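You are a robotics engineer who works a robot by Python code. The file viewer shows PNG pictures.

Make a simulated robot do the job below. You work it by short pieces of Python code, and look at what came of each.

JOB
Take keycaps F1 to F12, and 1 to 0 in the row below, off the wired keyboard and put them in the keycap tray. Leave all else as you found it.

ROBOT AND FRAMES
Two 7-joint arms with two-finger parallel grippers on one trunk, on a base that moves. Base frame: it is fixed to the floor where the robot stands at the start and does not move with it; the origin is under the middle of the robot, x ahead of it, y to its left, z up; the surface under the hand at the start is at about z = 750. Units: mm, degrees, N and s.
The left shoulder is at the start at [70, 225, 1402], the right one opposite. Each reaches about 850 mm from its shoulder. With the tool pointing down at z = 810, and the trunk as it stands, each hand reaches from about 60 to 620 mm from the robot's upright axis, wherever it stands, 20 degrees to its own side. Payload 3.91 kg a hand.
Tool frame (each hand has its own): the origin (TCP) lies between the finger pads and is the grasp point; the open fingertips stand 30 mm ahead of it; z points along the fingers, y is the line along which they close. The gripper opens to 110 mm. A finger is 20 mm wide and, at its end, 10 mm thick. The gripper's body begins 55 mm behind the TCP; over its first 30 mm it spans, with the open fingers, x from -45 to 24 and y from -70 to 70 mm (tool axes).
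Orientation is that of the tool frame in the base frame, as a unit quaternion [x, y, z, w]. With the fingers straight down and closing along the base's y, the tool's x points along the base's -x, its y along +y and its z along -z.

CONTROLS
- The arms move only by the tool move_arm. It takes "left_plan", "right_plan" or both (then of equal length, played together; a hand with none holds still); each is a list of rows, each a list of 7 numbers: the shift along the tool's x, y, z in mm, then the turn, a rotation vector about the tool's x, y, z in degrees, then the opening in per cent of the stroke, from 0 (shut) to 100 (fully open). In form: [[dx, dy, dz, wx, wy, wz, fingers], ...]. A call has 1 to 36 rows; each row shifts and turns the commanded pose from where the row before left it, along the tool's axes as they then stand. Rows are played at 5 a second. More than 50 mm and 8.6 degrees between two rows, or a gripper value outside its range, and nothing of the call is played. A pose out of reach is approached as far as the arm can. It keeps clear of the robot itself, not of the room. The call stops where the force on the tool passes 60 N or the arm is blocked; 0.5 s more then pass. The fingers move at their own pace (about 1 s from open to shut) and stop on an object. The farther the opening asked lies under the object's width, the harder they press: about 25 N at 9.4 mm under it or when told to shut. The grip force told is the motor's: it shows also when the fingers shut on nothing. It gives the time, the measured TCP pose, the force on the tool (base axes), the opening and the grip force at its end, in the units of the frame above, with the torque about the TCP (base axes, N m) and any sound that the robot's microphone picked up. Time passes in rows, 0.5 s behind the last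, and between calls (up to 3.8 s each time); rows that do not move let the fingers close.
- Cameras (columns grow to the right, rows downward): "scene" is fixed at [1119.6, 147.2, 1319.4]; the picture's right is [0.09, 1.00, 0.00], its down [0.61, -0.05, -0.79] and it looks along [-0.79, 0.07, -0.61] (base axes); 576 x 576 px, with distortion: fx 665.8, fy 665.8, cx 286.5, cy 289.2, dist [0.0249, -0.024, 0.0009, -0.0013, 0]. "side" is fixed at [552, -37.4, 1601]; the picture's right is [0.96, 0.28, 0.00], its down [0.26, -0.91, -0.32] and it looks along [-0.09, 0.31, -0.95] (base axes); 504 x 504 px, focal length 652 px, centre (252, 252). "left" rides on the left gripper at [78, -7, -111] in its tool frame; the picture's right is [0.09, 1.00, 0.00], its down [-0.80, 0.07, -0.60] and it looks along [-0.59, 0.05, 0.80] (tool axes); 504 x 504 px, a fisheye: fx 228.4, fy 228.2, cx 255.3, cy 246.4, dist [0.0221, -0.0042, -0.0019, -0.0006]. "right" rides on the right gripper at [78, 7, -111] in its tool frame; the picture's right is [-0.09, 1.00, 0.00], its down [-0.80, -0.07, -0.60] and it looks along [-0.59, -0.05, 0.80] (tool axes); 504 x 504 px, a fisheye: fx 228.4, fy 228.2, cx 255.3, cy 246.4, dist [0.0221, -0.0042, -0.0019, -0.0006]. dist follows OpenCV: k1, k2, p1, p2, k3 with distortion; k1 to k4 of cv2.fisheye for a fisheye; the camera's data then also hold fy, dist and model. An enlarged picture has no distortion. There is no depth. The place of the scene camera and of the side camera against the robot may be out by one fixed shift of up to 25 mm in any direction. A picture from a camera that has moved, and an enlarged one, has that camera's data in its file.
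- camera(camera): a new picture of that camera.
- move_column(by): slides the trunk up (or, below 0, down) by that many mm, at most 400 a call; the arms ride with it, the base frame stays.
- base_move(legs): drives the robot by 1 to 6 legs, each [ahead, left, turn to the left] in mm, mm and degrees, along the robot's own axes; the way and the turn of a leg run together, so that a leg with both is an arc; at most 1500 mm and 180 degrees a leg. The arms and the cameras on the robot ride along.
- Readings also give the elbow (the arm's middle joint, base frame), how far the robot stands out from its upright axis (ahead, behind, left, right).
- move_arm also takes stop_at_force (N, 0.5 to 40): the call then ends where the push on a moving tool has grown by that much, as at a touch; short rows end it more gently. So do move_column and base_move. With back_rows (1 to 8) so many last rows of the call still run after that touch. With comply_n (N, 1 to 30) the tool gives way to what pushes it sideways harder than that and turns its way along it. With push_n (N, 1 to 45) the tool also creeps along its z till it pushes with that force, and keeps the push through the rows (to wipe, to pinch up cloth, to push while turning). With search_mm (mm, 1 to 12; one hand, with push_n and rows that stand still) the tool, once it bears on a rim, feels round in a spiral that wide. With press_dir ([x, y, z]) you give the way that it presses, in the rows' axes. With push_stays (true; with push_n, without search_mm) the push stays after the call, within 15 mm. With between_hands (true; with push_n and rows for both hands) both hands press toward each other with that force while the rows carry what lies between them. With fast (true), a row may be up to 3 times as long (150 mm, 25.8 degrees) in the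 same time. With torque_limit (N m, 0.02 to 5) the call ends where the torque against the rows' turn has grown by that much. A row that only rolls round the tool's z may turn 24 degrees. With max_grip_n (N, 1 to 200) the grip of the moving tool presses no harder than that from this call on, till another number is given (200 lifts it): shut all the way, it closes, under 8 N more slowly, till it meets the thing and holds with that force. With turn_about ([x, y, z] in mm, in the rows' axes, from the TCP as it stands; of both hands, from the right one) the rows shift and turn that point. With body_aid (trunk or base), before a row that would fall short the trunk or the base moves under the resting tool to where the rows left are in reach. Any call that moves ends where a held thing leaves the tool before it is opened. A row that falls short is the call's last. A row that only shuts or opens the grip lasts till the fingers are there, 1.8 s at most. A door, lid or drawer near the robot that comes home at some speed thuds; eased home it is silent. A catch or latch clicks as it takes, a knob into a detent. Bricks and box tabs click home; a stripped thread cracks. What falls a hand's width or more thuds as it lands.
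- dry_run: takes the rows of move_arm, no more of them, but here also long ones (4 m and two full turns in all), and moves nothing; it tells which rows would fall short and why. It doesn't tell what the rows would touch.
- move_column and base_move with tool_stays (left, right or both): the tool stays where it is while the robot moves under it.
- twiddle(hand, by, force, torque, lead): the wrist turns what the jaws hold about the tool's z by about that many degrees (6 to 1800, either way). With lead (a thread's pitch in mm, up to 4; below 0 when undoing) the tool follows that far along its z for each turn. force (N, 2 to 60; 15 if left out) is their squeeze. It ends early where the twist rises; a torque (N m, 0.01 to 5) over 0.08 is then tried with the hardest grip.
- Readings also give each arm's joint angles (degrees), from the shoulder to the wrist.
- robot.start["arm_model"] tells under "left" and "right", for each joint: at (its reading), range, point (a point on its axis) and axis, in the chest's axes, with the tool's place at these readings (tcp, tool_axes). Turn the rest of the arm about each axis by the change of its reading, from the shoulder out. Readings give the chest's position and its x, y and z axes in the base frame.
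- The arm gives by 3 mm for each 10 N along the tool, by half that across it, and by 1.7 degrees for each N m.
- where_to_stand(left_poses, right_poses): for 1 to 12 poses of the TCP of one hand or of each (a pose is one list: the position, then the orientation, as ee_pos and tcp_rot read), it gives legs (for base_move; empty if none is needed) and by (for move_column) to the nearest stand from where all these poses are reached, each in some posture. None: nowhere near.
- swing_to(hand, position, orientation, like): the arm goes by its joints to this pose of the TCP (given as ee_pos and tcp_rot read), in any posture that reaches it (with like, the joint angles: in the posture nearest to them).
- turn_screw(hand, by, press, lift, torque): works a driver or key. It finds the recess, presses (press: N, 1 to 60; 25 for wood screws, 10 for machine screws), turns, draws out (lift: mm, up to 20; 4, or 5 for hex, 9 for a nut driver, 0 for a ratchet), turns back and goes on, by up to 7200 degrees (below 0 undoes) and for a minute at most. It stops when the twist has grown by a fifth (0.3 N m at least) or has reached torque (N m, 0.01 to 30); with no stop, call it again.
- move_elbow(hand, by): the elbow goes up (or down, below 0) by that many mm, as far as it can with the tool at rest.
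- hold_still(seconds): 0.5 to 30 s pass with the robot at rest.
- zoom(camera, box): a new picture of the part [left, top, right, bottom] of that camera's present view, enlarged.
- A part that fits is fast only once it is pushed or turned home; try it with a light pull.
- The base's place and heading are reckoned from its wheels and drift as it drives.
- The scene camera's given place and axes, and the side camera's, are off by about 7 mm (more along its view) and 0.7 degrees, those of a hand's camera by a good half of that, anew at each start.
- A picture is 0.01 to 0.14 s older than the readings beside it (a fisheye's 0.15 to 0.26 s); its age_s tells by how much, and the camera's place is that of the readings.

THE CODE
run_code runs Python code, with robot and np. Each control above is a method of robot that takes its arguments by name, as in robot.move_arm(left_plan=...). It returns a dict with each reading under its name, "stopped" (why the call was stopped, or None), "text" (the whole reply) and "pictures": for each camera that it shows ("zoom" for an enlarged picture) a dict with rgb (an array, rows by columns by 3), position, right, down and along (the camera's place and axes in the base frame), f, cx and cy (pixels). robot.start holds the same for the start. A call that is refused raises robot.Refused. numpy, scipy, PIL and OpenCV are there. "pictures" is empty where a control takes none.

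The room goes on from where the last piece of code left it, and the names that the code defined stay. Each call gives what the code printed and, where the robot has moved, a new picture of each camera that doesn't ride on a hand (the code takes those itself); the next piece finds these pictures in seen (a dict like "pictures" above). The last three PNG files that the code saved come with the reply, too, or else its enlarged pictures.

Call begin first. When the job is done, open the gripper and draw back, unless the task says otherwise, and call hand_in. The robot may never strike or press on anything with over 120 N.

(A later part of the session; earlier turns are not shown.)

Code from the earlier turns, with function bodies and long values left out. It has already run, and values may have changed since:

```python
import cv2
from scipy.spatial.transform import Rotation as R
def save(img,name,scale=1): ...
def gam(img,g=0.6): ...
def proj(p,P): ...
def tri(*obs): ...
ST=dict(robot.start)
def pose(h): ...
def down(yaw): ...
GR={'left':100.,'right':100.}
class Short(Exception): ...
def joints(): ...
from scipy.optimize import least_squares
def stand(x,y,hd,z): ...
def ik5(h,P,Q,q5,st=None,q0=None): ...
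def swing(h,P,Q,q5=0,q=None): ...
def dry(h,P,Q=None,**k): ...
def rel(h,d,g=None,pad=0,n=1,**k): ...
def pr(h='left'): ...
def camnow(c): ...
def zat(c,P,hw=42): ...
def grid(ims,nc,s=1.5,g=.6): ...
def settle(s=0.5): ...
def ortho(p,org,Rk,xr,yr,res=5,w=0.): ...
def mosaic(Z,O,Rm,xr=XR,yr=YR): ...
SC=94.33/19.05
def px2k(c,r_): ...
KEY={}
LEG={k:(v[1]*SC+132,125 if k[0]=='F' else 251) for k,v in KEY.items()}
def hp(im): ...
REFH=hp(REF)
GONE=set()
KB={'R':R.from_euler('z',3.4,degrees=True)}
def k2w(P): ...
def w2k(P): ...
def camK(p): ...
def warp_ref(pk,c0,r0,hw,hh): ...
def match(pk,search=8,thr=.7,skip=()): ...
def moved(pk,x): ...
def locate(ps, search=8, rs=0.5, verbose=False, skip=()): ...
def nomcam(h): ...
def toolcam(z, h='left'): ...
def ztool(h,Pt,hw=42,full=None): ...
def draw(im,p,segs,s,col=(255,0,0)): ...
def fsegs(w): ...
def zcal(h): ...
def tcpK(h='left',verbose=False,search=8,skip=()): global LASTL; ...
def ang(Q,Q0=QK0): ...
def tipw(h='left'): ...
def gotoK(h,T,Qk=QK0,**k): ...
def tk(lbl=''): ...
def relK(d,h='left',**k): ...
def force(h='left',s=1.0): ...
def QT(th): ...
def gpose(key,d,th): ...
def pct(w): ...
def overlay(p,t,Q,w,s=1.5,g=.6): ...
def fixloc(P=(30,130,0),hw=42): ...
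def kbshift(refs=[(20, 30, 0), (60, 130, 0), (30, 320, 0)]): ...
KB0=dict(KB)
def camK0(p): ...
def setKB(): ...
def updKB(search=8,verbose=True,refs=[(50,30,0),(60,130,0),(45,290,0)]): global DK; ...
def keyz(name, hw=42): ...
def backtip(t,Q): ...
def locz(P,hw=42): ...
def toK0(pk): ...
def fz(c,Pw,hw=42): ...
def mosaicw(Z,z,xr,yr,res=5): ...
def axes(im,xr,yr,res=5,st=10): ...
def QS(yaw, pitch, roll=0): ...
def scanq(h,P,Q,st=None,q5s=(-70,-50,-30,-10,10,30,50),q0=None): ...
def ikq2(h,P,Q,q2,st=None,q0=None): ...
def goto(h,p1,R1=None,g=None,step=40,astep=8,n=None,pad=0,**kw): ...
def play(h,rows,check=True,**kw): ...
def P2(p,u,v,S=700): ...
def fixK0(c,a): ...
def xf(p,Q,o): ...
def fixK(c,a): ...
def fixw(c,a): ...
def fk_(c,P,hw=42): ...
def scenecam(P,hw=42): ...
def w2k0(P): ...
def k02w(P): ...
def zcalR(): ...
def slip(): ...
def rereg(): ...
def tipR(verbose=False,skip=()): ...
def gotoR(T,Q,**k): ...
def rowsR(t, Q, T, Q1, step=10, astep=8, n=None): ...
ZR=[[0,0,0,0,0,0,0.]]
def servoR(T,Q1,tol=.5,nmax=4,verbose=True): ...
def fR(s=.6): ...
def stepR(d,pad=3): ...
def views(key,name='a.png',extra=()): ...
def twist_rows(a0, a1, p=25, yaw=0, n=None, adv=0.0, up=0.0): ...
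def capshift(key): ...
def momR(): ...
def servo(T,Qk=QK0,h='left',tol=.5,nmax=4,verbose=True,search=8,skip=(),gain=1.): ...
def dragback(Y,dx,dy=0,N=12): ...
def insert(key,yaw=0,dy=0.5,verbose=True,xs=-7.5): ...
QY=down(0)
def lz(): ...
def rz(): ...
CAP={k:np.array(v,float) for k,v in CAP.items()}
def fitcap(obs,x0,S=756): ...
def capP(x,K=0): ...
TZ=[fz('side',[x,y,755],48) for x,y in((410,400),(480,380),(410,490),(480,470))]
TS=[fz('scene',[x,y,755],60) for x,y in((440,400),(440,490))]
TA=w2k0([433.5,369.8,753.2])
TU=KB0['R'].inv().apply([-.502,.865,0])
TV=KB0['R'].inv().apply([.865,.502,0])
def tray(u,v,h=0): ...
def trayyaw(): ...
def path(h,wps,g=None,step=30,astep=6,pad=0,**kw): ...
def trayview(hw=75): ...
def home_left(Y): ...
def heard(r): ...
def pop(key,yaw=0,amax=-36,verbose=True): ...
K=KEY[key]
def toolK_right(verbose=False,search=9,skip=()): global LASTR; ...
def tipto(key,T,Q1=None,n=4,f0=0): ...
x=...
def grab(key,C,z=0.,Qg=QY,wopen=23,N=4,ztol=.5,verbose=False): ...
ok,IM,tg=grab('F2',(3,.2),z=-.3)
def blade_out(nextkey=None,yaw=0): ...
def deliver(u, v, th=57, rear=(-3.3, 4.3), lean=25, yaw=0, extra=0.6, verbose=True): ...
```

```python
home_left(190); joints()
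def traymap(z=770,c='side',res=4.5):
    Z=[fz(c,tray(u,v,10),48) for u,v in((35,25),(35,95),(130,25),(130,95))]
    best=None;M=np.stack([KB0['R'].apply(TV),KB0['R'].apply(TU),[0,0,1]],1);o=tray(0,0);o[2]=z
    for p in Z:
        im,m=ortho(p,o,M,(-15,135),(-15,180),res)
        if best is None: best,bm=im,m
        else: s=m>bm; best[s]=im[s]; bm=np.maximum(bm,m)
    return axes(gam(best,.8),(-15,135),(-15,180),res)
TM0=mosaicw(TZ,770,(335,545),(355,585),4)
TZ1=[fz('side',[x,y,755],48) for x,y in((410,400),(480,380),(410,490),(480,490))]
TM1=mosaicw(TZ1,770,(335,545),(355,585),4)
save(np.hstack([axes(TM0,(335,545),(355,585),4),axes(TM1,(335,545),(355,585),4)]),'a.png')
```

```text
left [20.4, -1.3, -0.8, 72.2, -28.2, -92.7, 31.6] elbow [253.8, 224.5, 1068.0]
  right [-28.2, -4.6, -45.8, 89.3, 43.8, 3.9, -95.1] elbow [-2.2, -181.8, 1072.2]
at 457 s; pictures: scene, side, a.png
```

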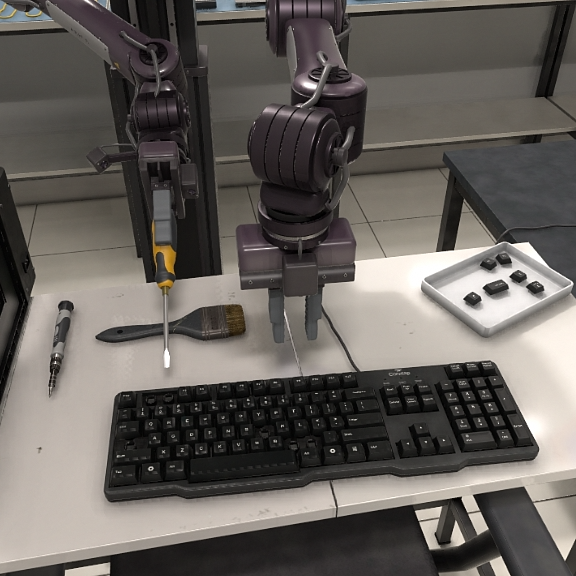

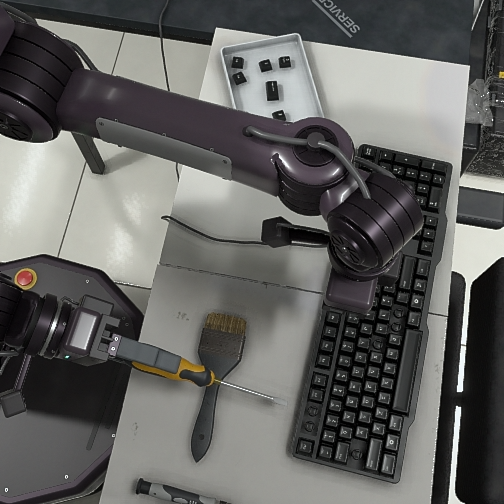

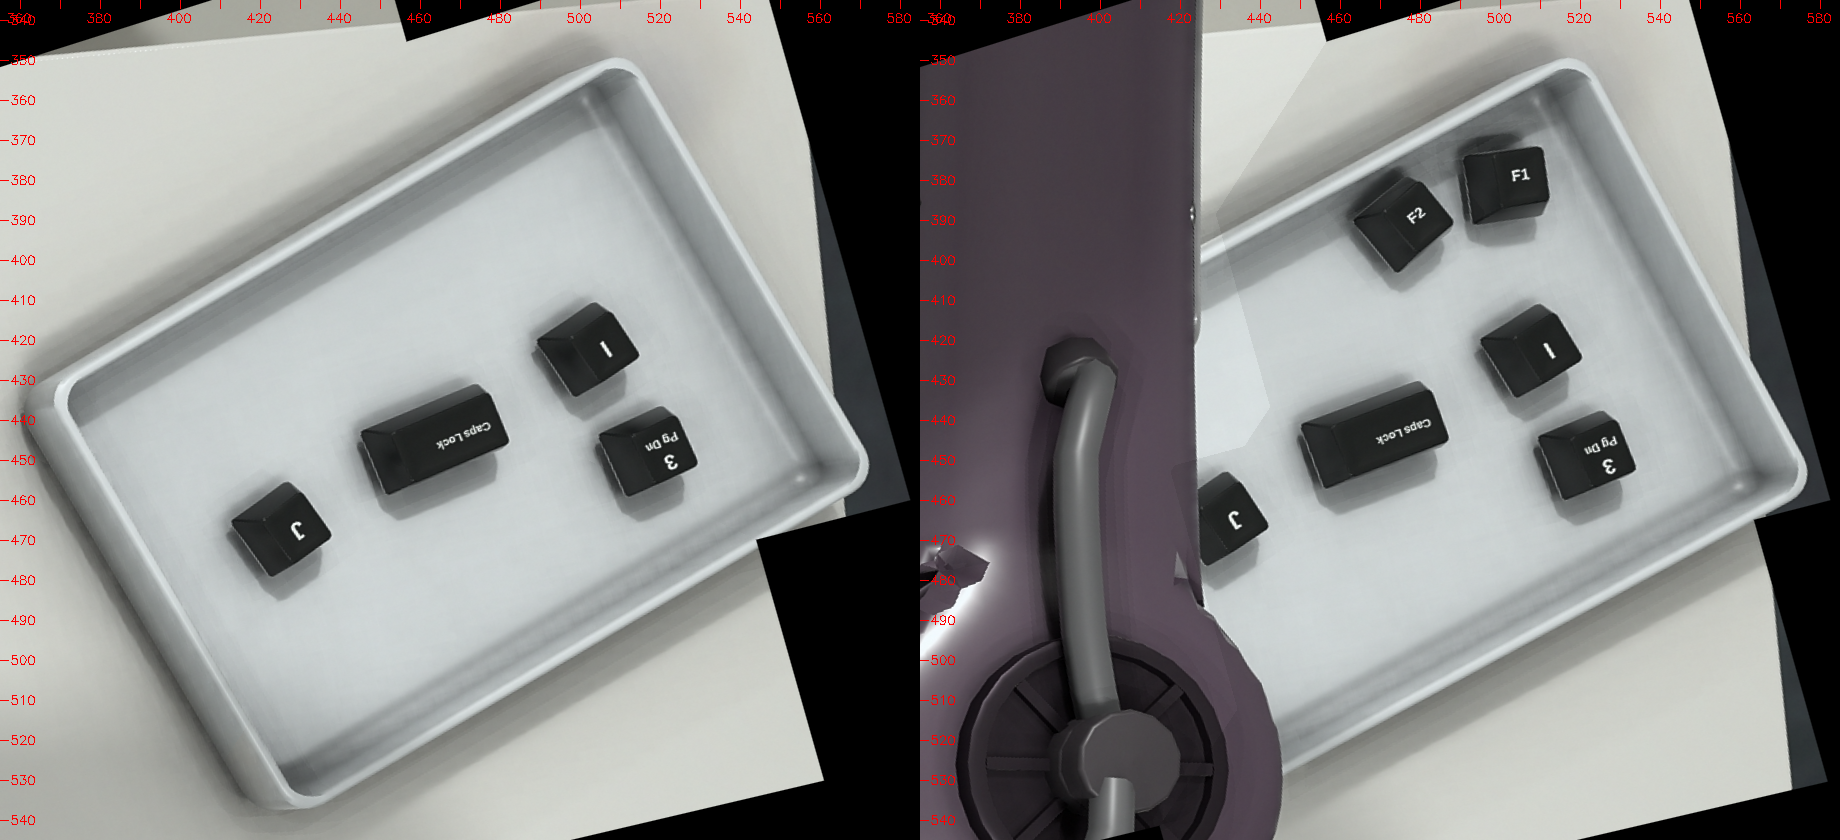

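```python
def w2K0cam(p): return xf(p,KB0['R'].inv(),-KB0['R'].inv().apply(KB0['o']))
TS0=[w2K0cam(p) for p in TS]; TA0,TU0,TV0=TA.copy(),TU.copy(),TV.copy()
ZL=w2k0([0,0,763.4])[2]
OLD={k:w2k0([*v,763.4]) for k,v in {'J':(467,433),'Caps':(443,475),'I':(421.5,511),'3':(447.5,526)}.items()}
def patch(Z,P,hw,ang_=0,res=4):
    M=R.from_euler('z',ang_,degrees=True).as_matrix();best=None
    for p in Z:
        im,m=ortho(p,P,M,(-hw,hw),(-hw,hw),res)
        if best is None or m.min()>bm: best,bm=im,m.min()
    return hp(best)
TR=np.zeros(3)
def updtray(verbose=True):
    global TA,TU,TV,TR
    Z=[w2K0cam(fz('scene',tray(u,65,10),45)) for u in(55,125)];A=[];B=[];info={}
    c=TA0+82*TU0+59*TV0
    for k,P in OLD.items():
        T=patch(TS0,P,6.5);Pg=c+R.from_euler('z',TR[2],degrees=True).apply(P-c)+[TR[0],TR[1],0];best=(-1,)
        for a in (-6,-3,0,3,6):
            I=patch(Z,Pg,16.5,TR[2]+a);m=cv2.matchTemplate(I,T,cv2.TM_CCOEFF_NORMED);m[~np.isfinite(m)]=0;_,mx,_,(j,i)=cv2.minMaxLoc(m)
            if mx>best[0]: best=(mx,Pg+R.from_euler('z',TR[2]+a,degrees=True).apply([(i-40)/4,(j-40)/4,0]))
        info[k]=round(best[0],2)
        if best[0]>.75: A.append(P-c);B.append(best[1]-c)
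    if len(A)>=3:
        A=np.array(A);B=np.array(B)
        f=lambda x:(R.from_euler('z',x[2],degrees=True).apply(A)+[x[0],x[1],0]-B)[:,:2].ravel()
        s=least_squares(f,TR,loss='cauchy',f_scale=.5);TR=s.x;Rz=R.from_euler('z',TR[2],degrees=True)
        TA=c+Rz.apply(TA0-c)+[TR[0],TR[1],0];TU=Rz.apply(TU0);TV=Rz.apply(TV0)
        if verbose: print('  tray',TR,'res',np.abs(f(TR)).max().round(1),info)
    else: print('  tray: few matches',info)
TR=np.array([-.5,5,-2.]); updtray()
def deliver(u,v,th=57,rear=(-3.5,4.3),yaw=0,extra=.8,verbose=True):
    c,s=np.cos(np.radians(th)),np.sin(np.radians(th)); F=np.array(rear)+17.8*np.array([c,-s])
    low=min(F[1],-11.2); vc=F[0]-9.
    Q=down(trayyaw()+yaw); fw=np.array([np.sin(np.radians(yaw)),np.cos(np.radians(yaw))])
    uv=np.array([u,v])-fw*vc
    hu,hv=(21.5,10.2) if abs(fw[1])>.7 else (10.2,21.5)
    uv=np.clip(uv,[hu+3,hv+3],[164-hu-3,118.7-hv-3])
    T=tray(*uv,-low+extra); up=np.array([0,0,30.])
    p,Q0=pose('left'); w0=ST['left_gripper_width']
    P0=np.array([p[0],p[1],max(p[2],842)]); P1=np.array([p[0]-5,max(p[1]+50,min(p[1]+100,330)),P0[2]+5])
    path('left',[(P0,Q0),(P1,Q0),(T+[0,0,30]+up,Q)],pad=2); settle()
    if ST['left_gripper_width']<w0-2.5: raise Short('lost the cap')
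    goto('left',T+up,Q,step=8,pad=3); e=tipw()-T
    if verbose: print('  at tray',uv,'err',e,ST['left_ft_force'],ST['left_gripper_width'])
    rel('left',[0,0,0],g=pct(w0+4.2),pad=5)
    rel('left',[0,0,45],n=3,pad=1)
ZOFF=[0.]
def insert(key,yaw=0,dy=0.3,verbose=True,xs=-7.5):
    K=KEY[key]; Q0=QS(yaw,25); sk=(key,); ty=np.tan(np.radians(yaw))
    t,Q=tipR(); A=K+[-15,dy-7*ty,3]
    if np.linalg.norm(t-A)>3: play('right',rowsR(t,Q,A,Q0,step=15)+ZR*3)
    t,Q=servoR(K+[-12.3,dy-4.5*ty,-5.0],Q0,tol=np.array([.9,1.,1.2]),verbose=False)
    f0=fR(1.)
    stepR([0,0,-7.65-t[2]-.9],pad=3); f=fR(.8)-f0; t,Q=tipR(skip=sk)
    for i in range(3):
        if f[2]>.6 and t[2]<-6.3: break
        stepR([0,0,-.7]); f=fR(.8)-f0; t,Q=tipR(skip=sk)
    if verbose: print('  rest',t-K,f)
    for i in range(5):
        e=xs-(t-K)[0]
        if e<.4: break
        d=e-.9 if e>2 else e
        dz=-.42*max(0,min(d,(t-K)[0]+d+10))+(.6 if f[2]>1.8 else 0)
        relK([d,np.clip(dy+d*ty*0-(t-K)[1],-1,1+d*ty),dz],h='right',n=3,pad=3); f=fR(.6)-f0; t,Q=tipR(skip=sk)
        if f[0]<-1.5: break
    if verbose: print('  in  ',t-K,f)
    return t,Q,f0
def tipto(key,T,Q1=None,n=4,f0=0,verbose=True):
    t,Q=tipR(skip=(key,)); play('right',rowsR(t,Q,KEY[key]+T,Q if Q1 is None else Q1,n=n)+ZR*3,check=False)
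    f=fR(.6)-f0; t,Q=tipR(skip=(key,))
    if verbose: print('  lift',t-KEY[key],f)
    return t,Q,f
def pry(key,yaw=0,wps=([-3.8,0,-3.6],[-1.2,0,-1.2],[.8,0,.6])):
    print(key); K=KEY[key]
    t,Q,f0=insert(key,yaw)
    ok,t,Q=pop(key,yaw)
    if not ok: views(key); raise Short('no pop')
    tipto(key,[-6.9,0,-5.3],QS(yaw,25),f0=f0,verbose=False)
    for i,T in enumerate(wps):
        t,Q,f=tipto(key,T,f0=f0,verbose=i==len(wps)-1)
        if np.linalg.norm(f)>1.5: print('  force',t-K,f); break
    return [fk_('side',K+[4,0,0],18),fk_('scene',K+[4,0,0],20),rz()]
def grab(key,C=(3,0),z=-.3,Qg=QY,wopen=23,N=4,ztol=.5,verbose=False):
    K=KEY[key]; C=K+np.array([C[0],C[1],0.]); sk=(key,)
    Qw=KB['R']*Qg; up=-Qw.apply([0,0,30])
    path('left',[(k2w(C+[0,45,40])+up,Qw),(k2w(C+[0,0,24])+up,Qw)],g=pct(wopen),pad=3,max_grip_n=200)
    t,Q=servo(C+[0,0,10],Qg,tol=np.array([2,1.,2]),skip=sk,verbose=verbose,gain=.9)
    t,Q=servo(C+[0,0,z+.1],Qg,tol=np.array([2.2,1.3,ztol]),skip=sk,gain=.93,verbose=verbose)
    IM=[lz()]
    rel('left',[0,0,0],g=pct(13.5),pad=7,max_grip_n=N); settle(); w=ST['left_gripper_width']
    print('  grab at',t-K,'w',w,'g',ST['left_grasp_force'],'F',ST['left_mean force'])
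    IM+=[lz()]
    if w<15.5: return False,IM,t
    blade_out()
    r=relK([0,0,6],n=4,pad=1); settle(1); print('  lifted w',ST['left_gripper_width'],'g',ST['left_grasp_force'])
    IM+=[lz()]
    return ST['left_gripper_width']>15.5,IM,t
IM=pry('F3'); ok,IM2,tg=grab('F3')
save(grid(IM+IM2,3,600/504,.5),'a.png')
```

```text
tray [-0.96  5.01 -2.07] res 0.3 {'J': 0.85, 'Caps': 0.98, 'I': 0.85, '3': 0.87}
F3
  rest [-13.02  -0.84  -7.84] [ 0.3  -0.1   0.85]
  in   [-7.46  0.65 -8.61] [ 0.25 -0.07  0.98]
  !! heard: pop
  popped True -14 [-7.47  1.07 -8.04]
  !! heard: click
  force [-3.88 -0.14 -1.67] [-1.54 -0.13  1.  ]
  !! heard: click, click
  grab at [ 3.23  1.12 -0.64] w 14.7 g 0.0 F [-0.21, 0.09, 0.56]
at 485 s; pictures: scene, side, a.png
```

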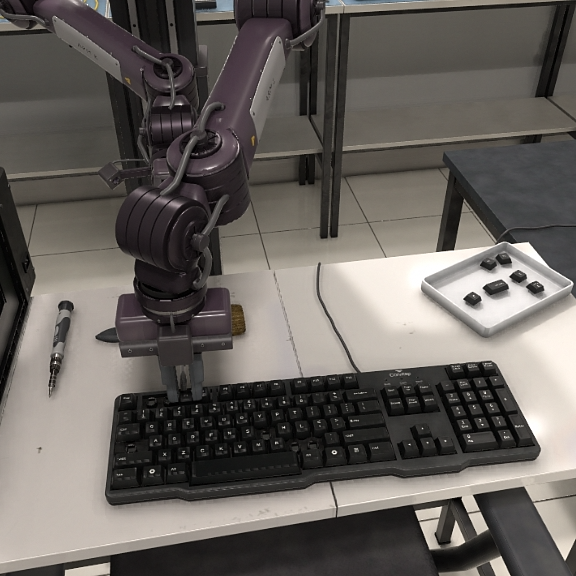

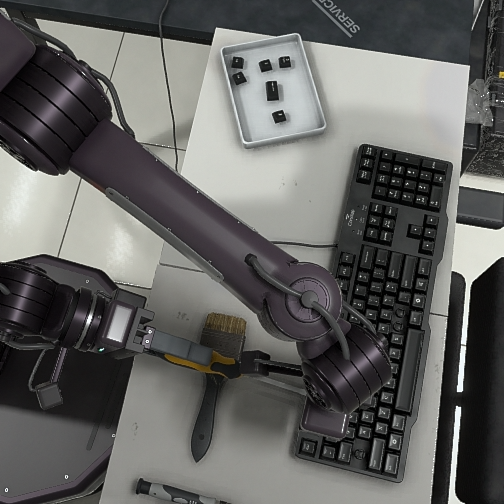

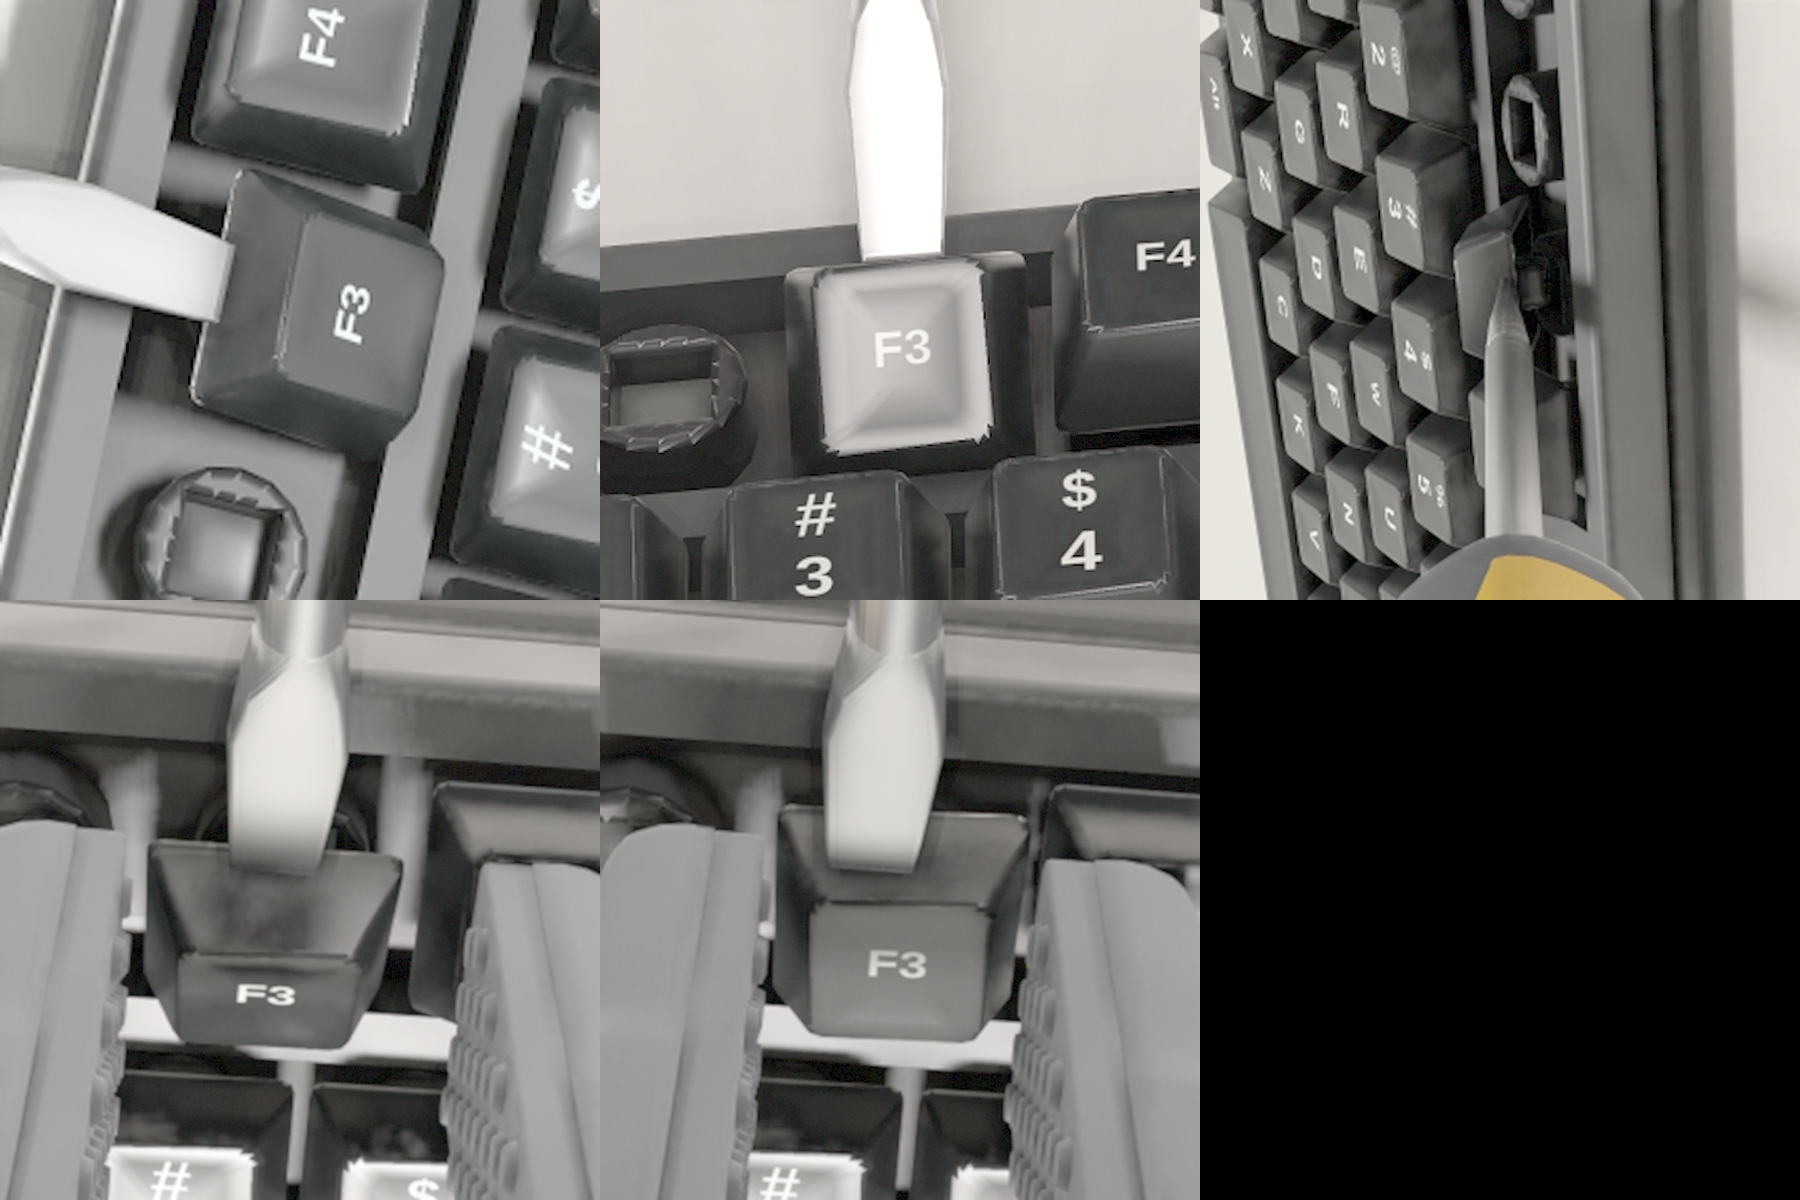

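```python
rel('left',[0,0,0],g=pct(24),pad=3); relK([0,0,25],n=2); relK([0,110,40],n=4)
blade_out(); updKB(); print(capshift('F3'),slip())
def lift(key,yaw=0,f0=0,wps=([-4.2,0,-5.4],[-1.6,0,-2.4],[.9,0,.4]),verbose=True):
    K=KEY[key]; sk=(key,); t,Q=tipR(skip=sk); log=[]
    for i in range(7):
        d=t-K
        if d[2]>-6.45: break
        relK([np.clip(-6.9-d[0],-.6,.6),np.clip(-d[1],-.5,.5),min(1.3,-5.9-d[2])],h='right',n=2,pad=3); t,Q=tipR(skip=sk); log.append((t-K).round(1).tolist())
    for T in wps:
        T=np.array(T,float); d=t-K
        if T[2]<d[2]: T[2]=d[2]; T[0]=max(T[0],d[2]+1.0)
        relK(T-d,h='right',n=4,pad=3); f=fR(.6)-f0; t,Q=tipR(skip=sk); log.append((t-K).round(1).tolist())
        if np.linalg.norm(f)>1.5: print(log); views(key); raise Short('force %s'%f)
    if verbose: print('  lift',log)
    return t
def pop(key,yaw=0,amax=-32,need=True):
    a0=0
    for a1 in ((-14,-23,amax) if need else (-16,)):
        r=play('right',twist_rows(a0,a1,yaw=yaw,n=3,adv=-.3 if a0==0 else 0)+ZR*3,check=False); a0=a1
        if 'pop' in r['text']: break
    ok='pop' in r['text']
    play('right',twist_rows(a0,0,yaw=yaw,n=4)+ZR*3,check=False)
    return ok
def pry(key,yaw=0,need=True,**k):
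    print(key); K=KEY[key]
    t,Q,f0=insert(key,yaw)
    ok=pop(key,yaw,need=need)
    if need and not ok: views(key); raise Short('no pop')
    lift(key,yaw,f0,**k)
    return [fk_('side',K+[4,0,0],18),fk_('scene',K+[4,0,0],20),rz()]
views('F3')
```

```text
kb: n 41 res 0.02 step [3.46 1.6  0.37] total [-1.29  1.82 -1.07]
(array([ 0.58,  0.6 , -0.28]), 0.02) (0, 0, 4)
at 490 s; pictures: scene, side, a.png
```

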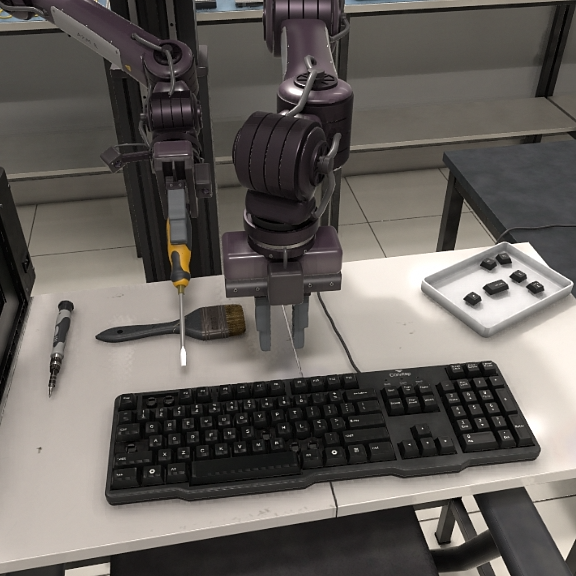

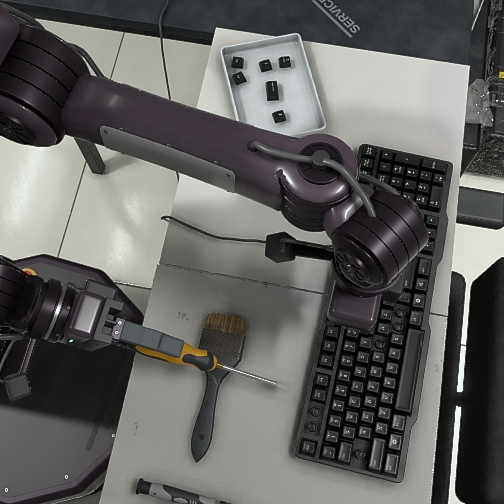

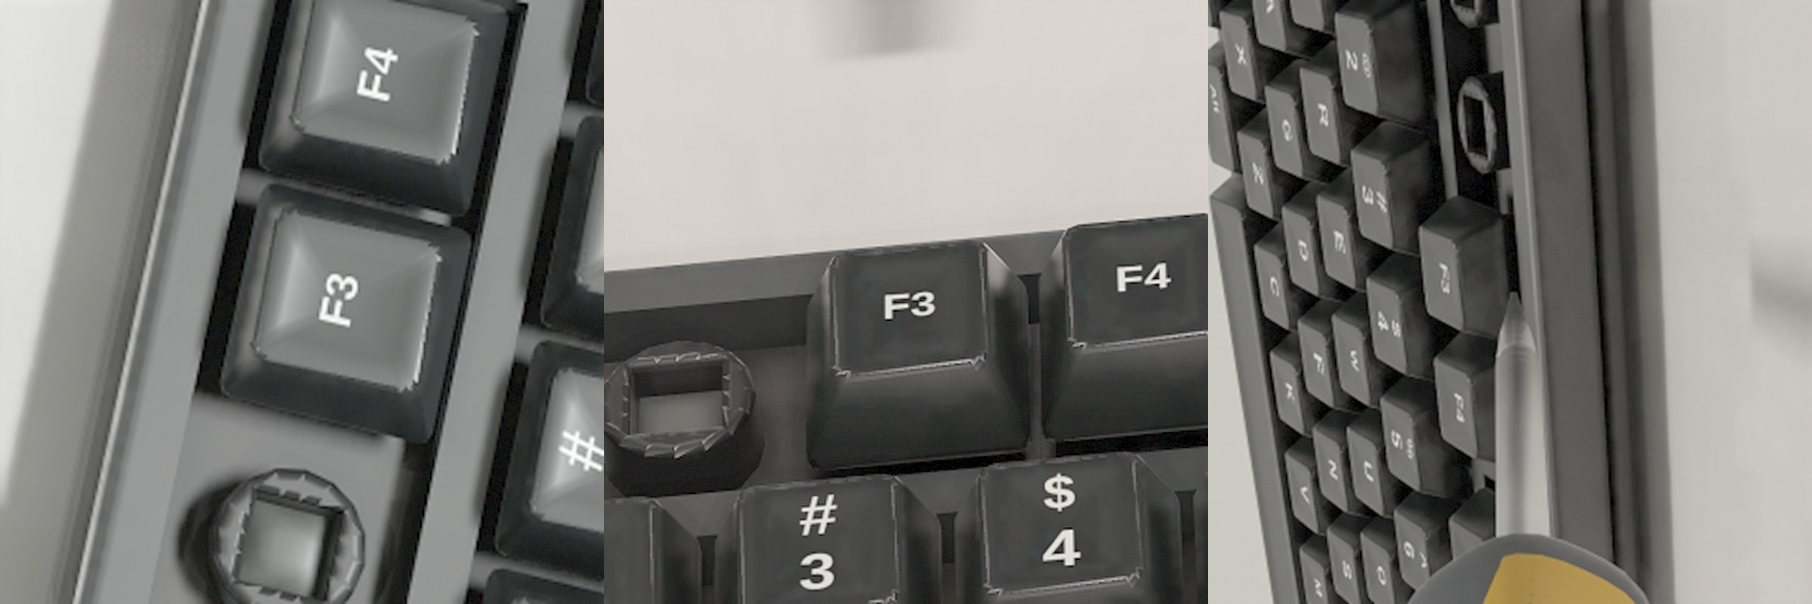

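```python
def warp_plane(pk,O,Rm,hw,hh):
    C,Rr=np.meshgrid(np.arange(-hw,hw+1),np.arange(-hh,hh+1))
    P=O+np.stack([Rr.ravel()/SC,C.ravel()/SC,np.zeros(C.size)],1)@Rm.T
    uv=proj(pk,P).astype(np.float32).reshape(*C.shape,2)
    return cv2.remap(pk['rgb'],uv[...,0],uv[...,1],cv2.INTER_LINEAR)
def cappose(key,ims):
    c0,r0=[int(round(a)) for a in LEG[key]]; Lloc=px2k(c0,r0)+[0,0,-.3]-KEY[key]
    tw,th_=(20,13) if key[0]=='F' else (13,25); T=REFH[r0-th_:r0+th_+1,c0-tw:c0+tw+1]; s=22; best=None
    for th in range(0,76,4):
        for roll in (0,-12,12,-24,24):
            if roll and (best is None or th<16): continue
            Rm=(R.from_euler('y',th,degrees=True)*R.from_euler('x',roll,degrees=True)).as_matrix()
            O=KEY[key]+[np.interp(th,[0,22,44,57,75],[.5,4.2,8,9.8,12]),0,np.interp(th,[0,22,44,57],[0,1.2,1.1,.8])]+Rm@Lloc
            obs=[];sc=0
            for pk in ims[:2]:
                m=cv2.matchTemplate(hp(warp_plane(pk,O,Rm,tw+s,th_+s)),T,cv2.TM_CCOEFF_NORMED);m[~np.isfinite(m)]=0;_,mx,_,(j,i)=cv2.minMaxLoc(m)
                obs.append((pk,*proj(pk,O+Rm@[(i-s)/SC,(j-s)/SC,0])[0]));sc+=mx
            if best is None or sc>best[0]: best=(sc,th,roll,obs,Rm)
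    sc,th,roll,obs,Rm=best;X,e=tri(*obs);c=X-Rm@Lloc-KEY[key]
    d=dict(score=round(sc/2,2),err=round(e[0],2),th=th,roll=roll,c=c.round(1),bm=(c+Rm@CAP['bb-']).round(1),bp=(c+Rm@CAP['bb+']).round(1),f=(c+Rm@[9.2,0,-7]).round(1))
    print('  cap',d); return d
IM=pry('F3',need=False); cp=cappose('F3',IM); updKB()
save(grid(IM,3,600/504,.5),'a.png')
```

```text
F3
  rest [-12.15   0.75  -8.  ] [-0.12  0.21  1.05]
  in   [-7.74 -0.14 -8.58] [ 0.06 -0.05  1.59]
  !! heard: click
[[-7.1, -0.5, -8.9], [-7.5, 0.2, -8.4], [-6.6, 0.4, -6.7], [-7.2, 0.0, -6.7], [-7.5, -0.3, -5.6], [-4.8, -0.1, -4.8], [-3.2, -0.3, -1.5]]
Traceback (most recent call last):
  File "code79", line 23, in <module>
    IM=pry('F3',need=False); cp=cappose('F3',IM); updKB()
  File "code78", line 30, in pry
    lift(key,yaw,f0,**k)
    ~~~~^^^^^^^^^^^^^^^^
  File "code78", line 14, in lift
    if np.linalg.norm(f)>1.5: print(log); views(key); raise Short('force %s'%f)
                                                      ^^^^^^^^^^^^^^^^^^^^^^^^^
Short: force [-1.6   0.14  1.01]
at 513 s; pictures: scene, side, a.png
```

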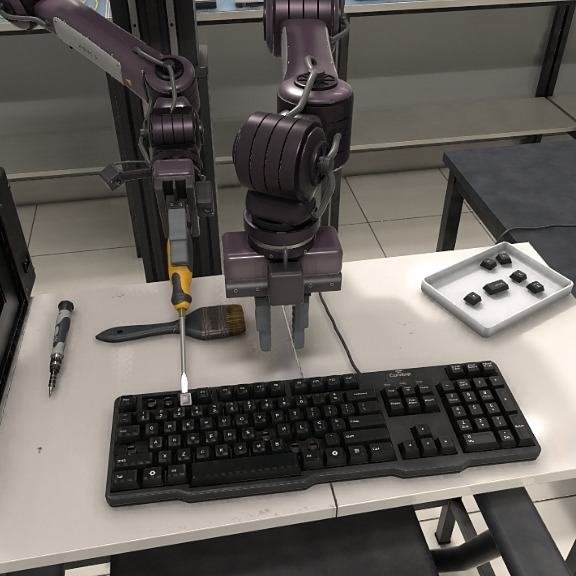

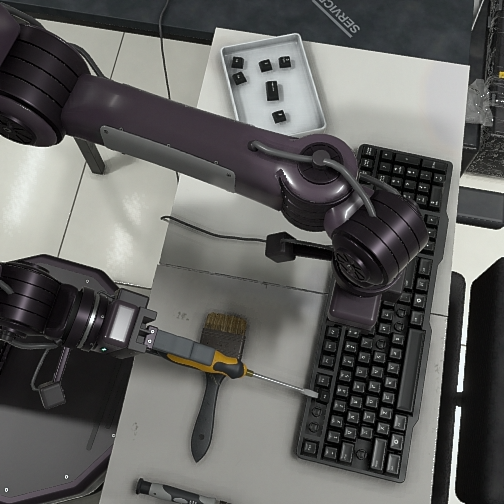

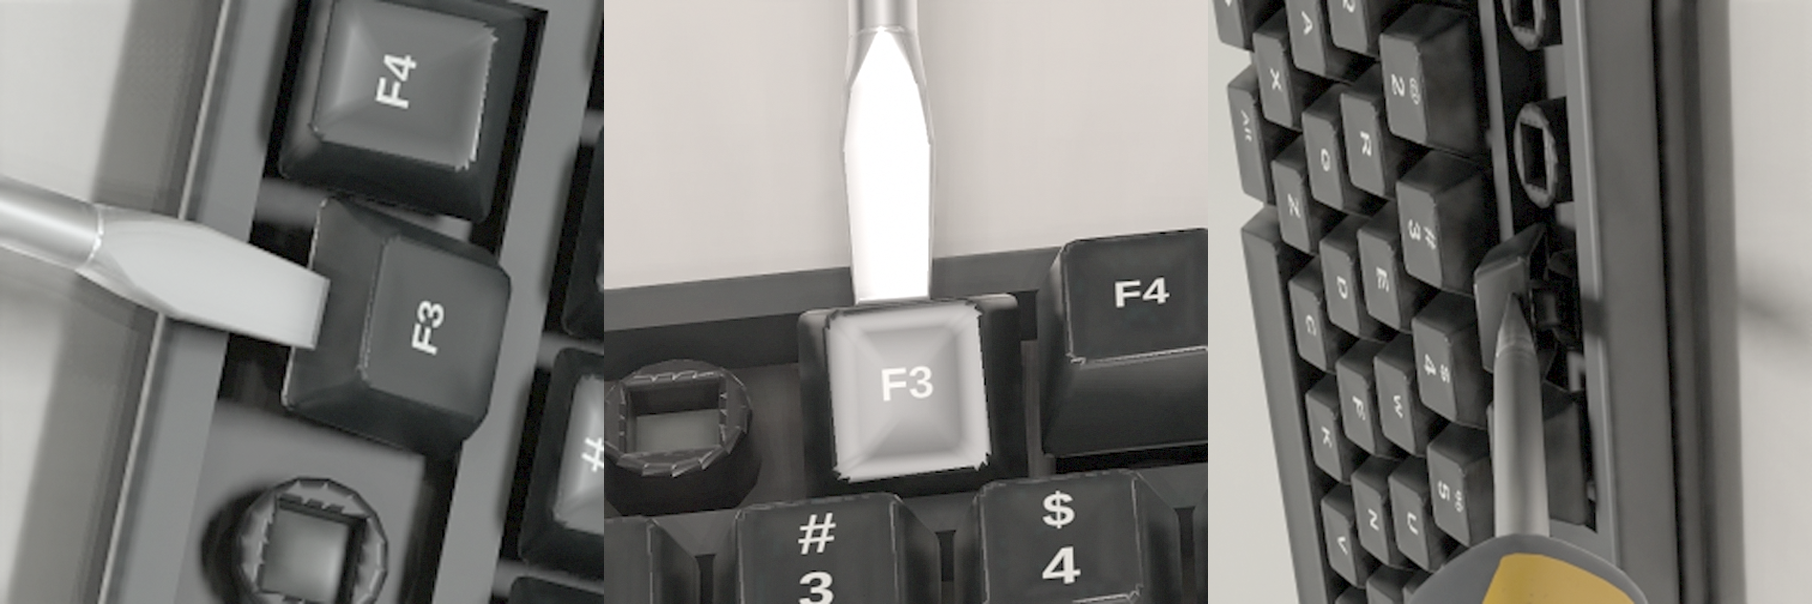

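```python
updKB(); blade_out(); updKB(); print(capshift('F3'))
def rowsK(h,ds,g=None):
    p,Q=pose(h); g=GR[h] if g is None else g
    return [[*map(float,Q.inv().apply(KB['R'].apply(d))),0,0,0,float(g)] for d in ds]
def lift(key,yaw=0,f0=0,wps=([-1.6,0,-2.4],[.9,0,.4]),verbose=True):
    K=KEY[key]; sk=(key,); t,Q=tipR(skip=sk); log=[(t-K).round(1).tolist()]
    for i in range(3):
        d=t-K
        if d[0]>-6.85: break
        relK([-6.4-d[0],np.clip(-d[1],-.5,.5),-.3*(-6.4-d[0])],h='right',n=2,pad=3); t,Q=tipR(skip=sk); log.append((t-K).round(1).tolist())
    f=fR(.8)-f0; pre=np.clip(f[2]*.75,0,1.6); d=t-K
    rise=-6.4-d[2]
    ds=[[.1,0,pre/2]]*2+[[.55*rise/3,0,rise/3]]*3+[[.55,0,.45]]*3
    play('right',rowsK('right',ds)+ZR*3,check=False); f=fR(.6)-f0; t,Q=tipR(skip=sk); log.append((t-K).round(1).tolist())
    if (t-K)[2]<-6.6:
        relK([.5,0,1.6],h='right',n=3,pad=3); t,Q=tipR(skip=sk); log.append((t-K).round(1).tolist())
    for T in wps:
        T=np.array(T,float); d=t-K
        if T[2]<d[2]: T[2]=d[2]; T[0]=max(T[0],d[2]+1.0)
        relK(T-d,h='right',n=4,pad=3); f=fR(.6)-f0; t,Q=tipR(skip=sk); log.append((t-K).round(1).tolist())
        if np.linalg.norm(f)>1.5: print(log); updKB(); views(key); raise Short('force %s'%f)
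    if verbose: print('  lift',log)
    updKB()
    return t
IM=pry('F3',need=False); cp=cappose('F3',IM)
save(grid(IM,3,600/504,.5),'a.png')
```

```text
kb: n 40 res 0.02 step [ 2.22 -0.2   0.31] total [ 0.93  1.57 -0.77]
kb: n 41 res 0.01 step [ 0.02 -0.01  0.01] total [ 0.95  1.56 -0.76]
(array([ 0.58,  0.32, -0.29]), 0.02)
F3
  rest [-11.54   0.01  -8.16] [ 0.36 -0.1   1.38]
  in   [-7.9   0.21 -8.84] [0.39 0.09 2.1 ]
  lift [[-7.8, -0.2, -9.3], [-6.5, 0.1, -9.7], [-3.6, 1.5, -4.9], [-1.0, -0.1, -3.2], [-0.1, -1.0, -0.1]]
kb: n 40 res 0.01 step [-0.01 -0.   -0.  ] total [ 0.94  1.56 -0.76]
  cap {'score': 0.97, 'err': 0.02, 'th': 48, 'roll': 0, 'c': array([9.6, 0.3, 1. ]), 'bm': array([-1.3, -8.6,  2.7]), 'bp': array([-1.3,  9.2,  2.7]), 'f': array([ 10.6,   0.3, -10.6])}
at 536 s; pictures: scene, side, a.png
```

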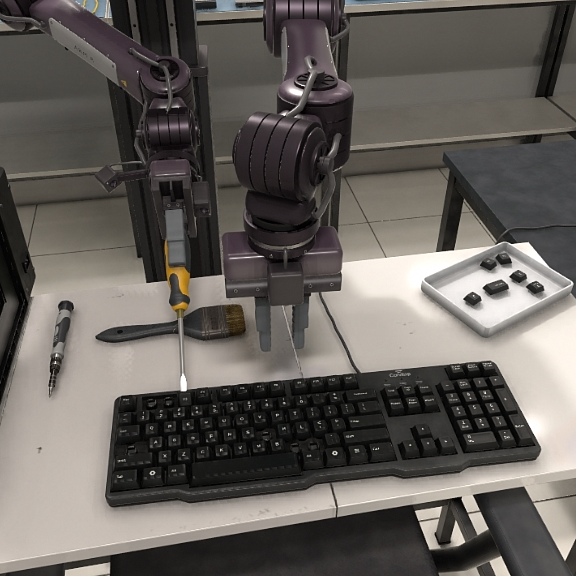

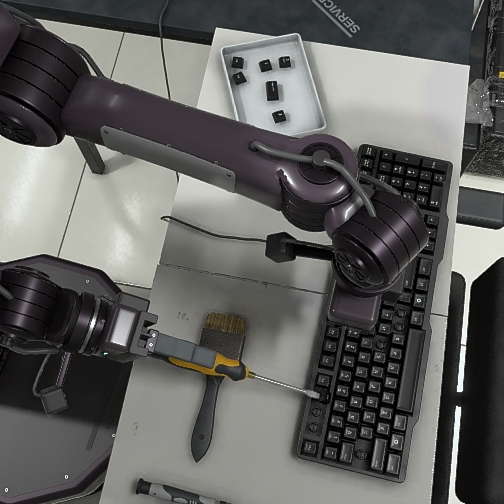

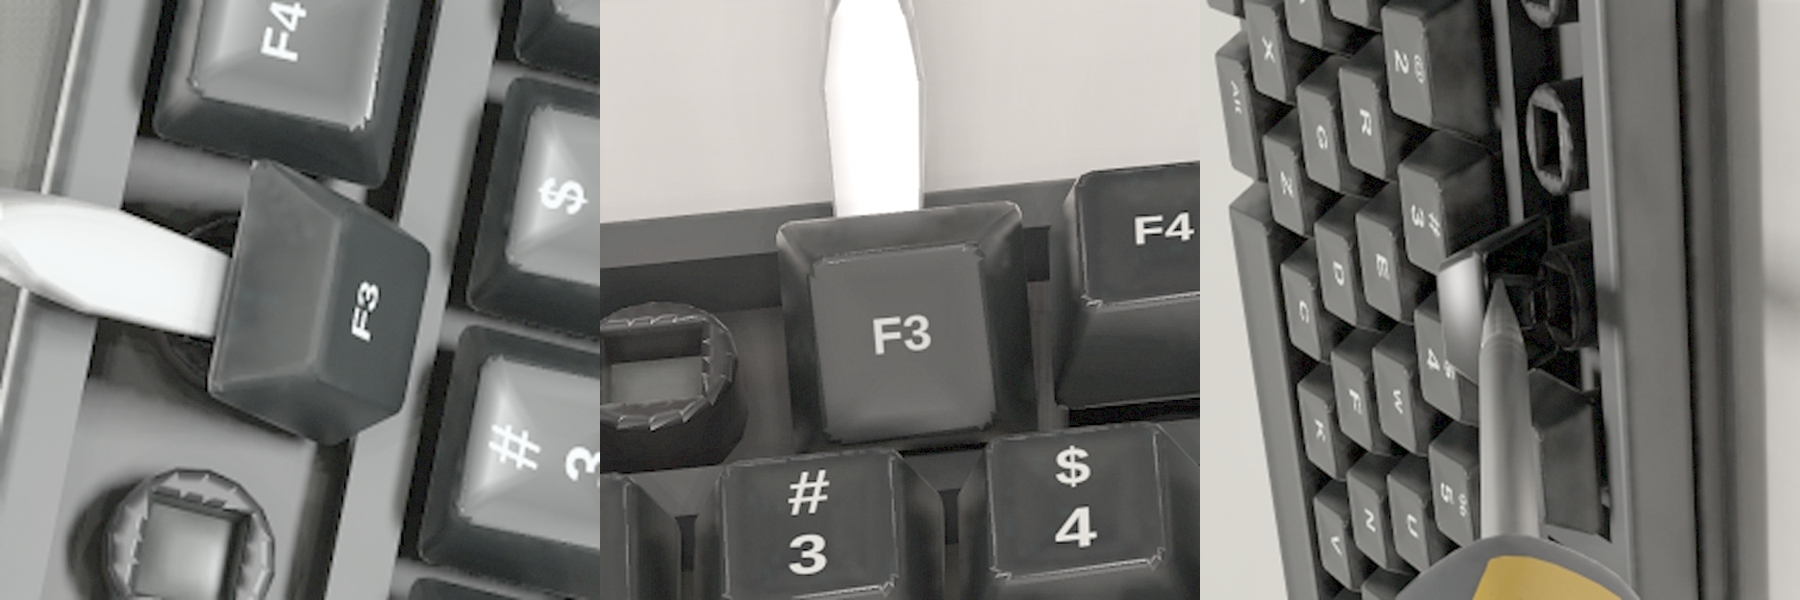

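```python
SLOTS=[(94,12),(71,12),(48,12),(25,12),(139,107),(116,108),(93,107),(70,107),(47,107),(24,107),(141,37),(118,36),(95,35),(72,35),(49,35),(26,35),(93,84),(70,84),(47,84),(24,84)]
def finish(key,cp,z=-.7,slot=None,**k):
    C=((cp['bm'][0]+cp['bp'][0])/2+4.5,(cp['bm'][1]+cp['bp'][1])/2)
    ok,IM2,tg=grab(key,C,z=z,**k)
    if not ok: save(grid(IM2,3,1.1,.5),'b.png'); raise Short('grab failed')
    GONE.add(key); tg=tg-KEY[key]
    slot=slot or SLOTS.pop(0)
    deliver(*slot[:2],th=cp['th'],rear=((cp['bm'][0]+cp['bp'][0])/2-tg[0],(cp['bm'][2]+cp['bp'][2])/2-tg[2]),yaw=slot[2] if len(slot)>2 else 0)
    home_left(min(KEY[key][1]+150,300)); updtray()
    return IM2
IM2=finish('F3',cp)
def trayimg(): return fz('scene',tray(82,59,5),85)
save(grid(IM2+[trayimg()],2,1.3,.6),'a.png')
```

```text
grab at [ 3.57  1.54 -0.53] w 17.1 g 4.5 F [-0.04, 0.37, 0.12]
  lifted w 17.1 g 4.5
  at tray [94.   13.96] err [-1.97 -1.49  0.3 ] [0.5, 0.0, 0.2] 17.4
  tray [-0.37  5.44 -2.24] res 0.2 {'J': 0.85, 'Caps': 0.97, 'I': 0.85, '3': 0.89}
at 560 s; pictures: scene, side, a.png
```

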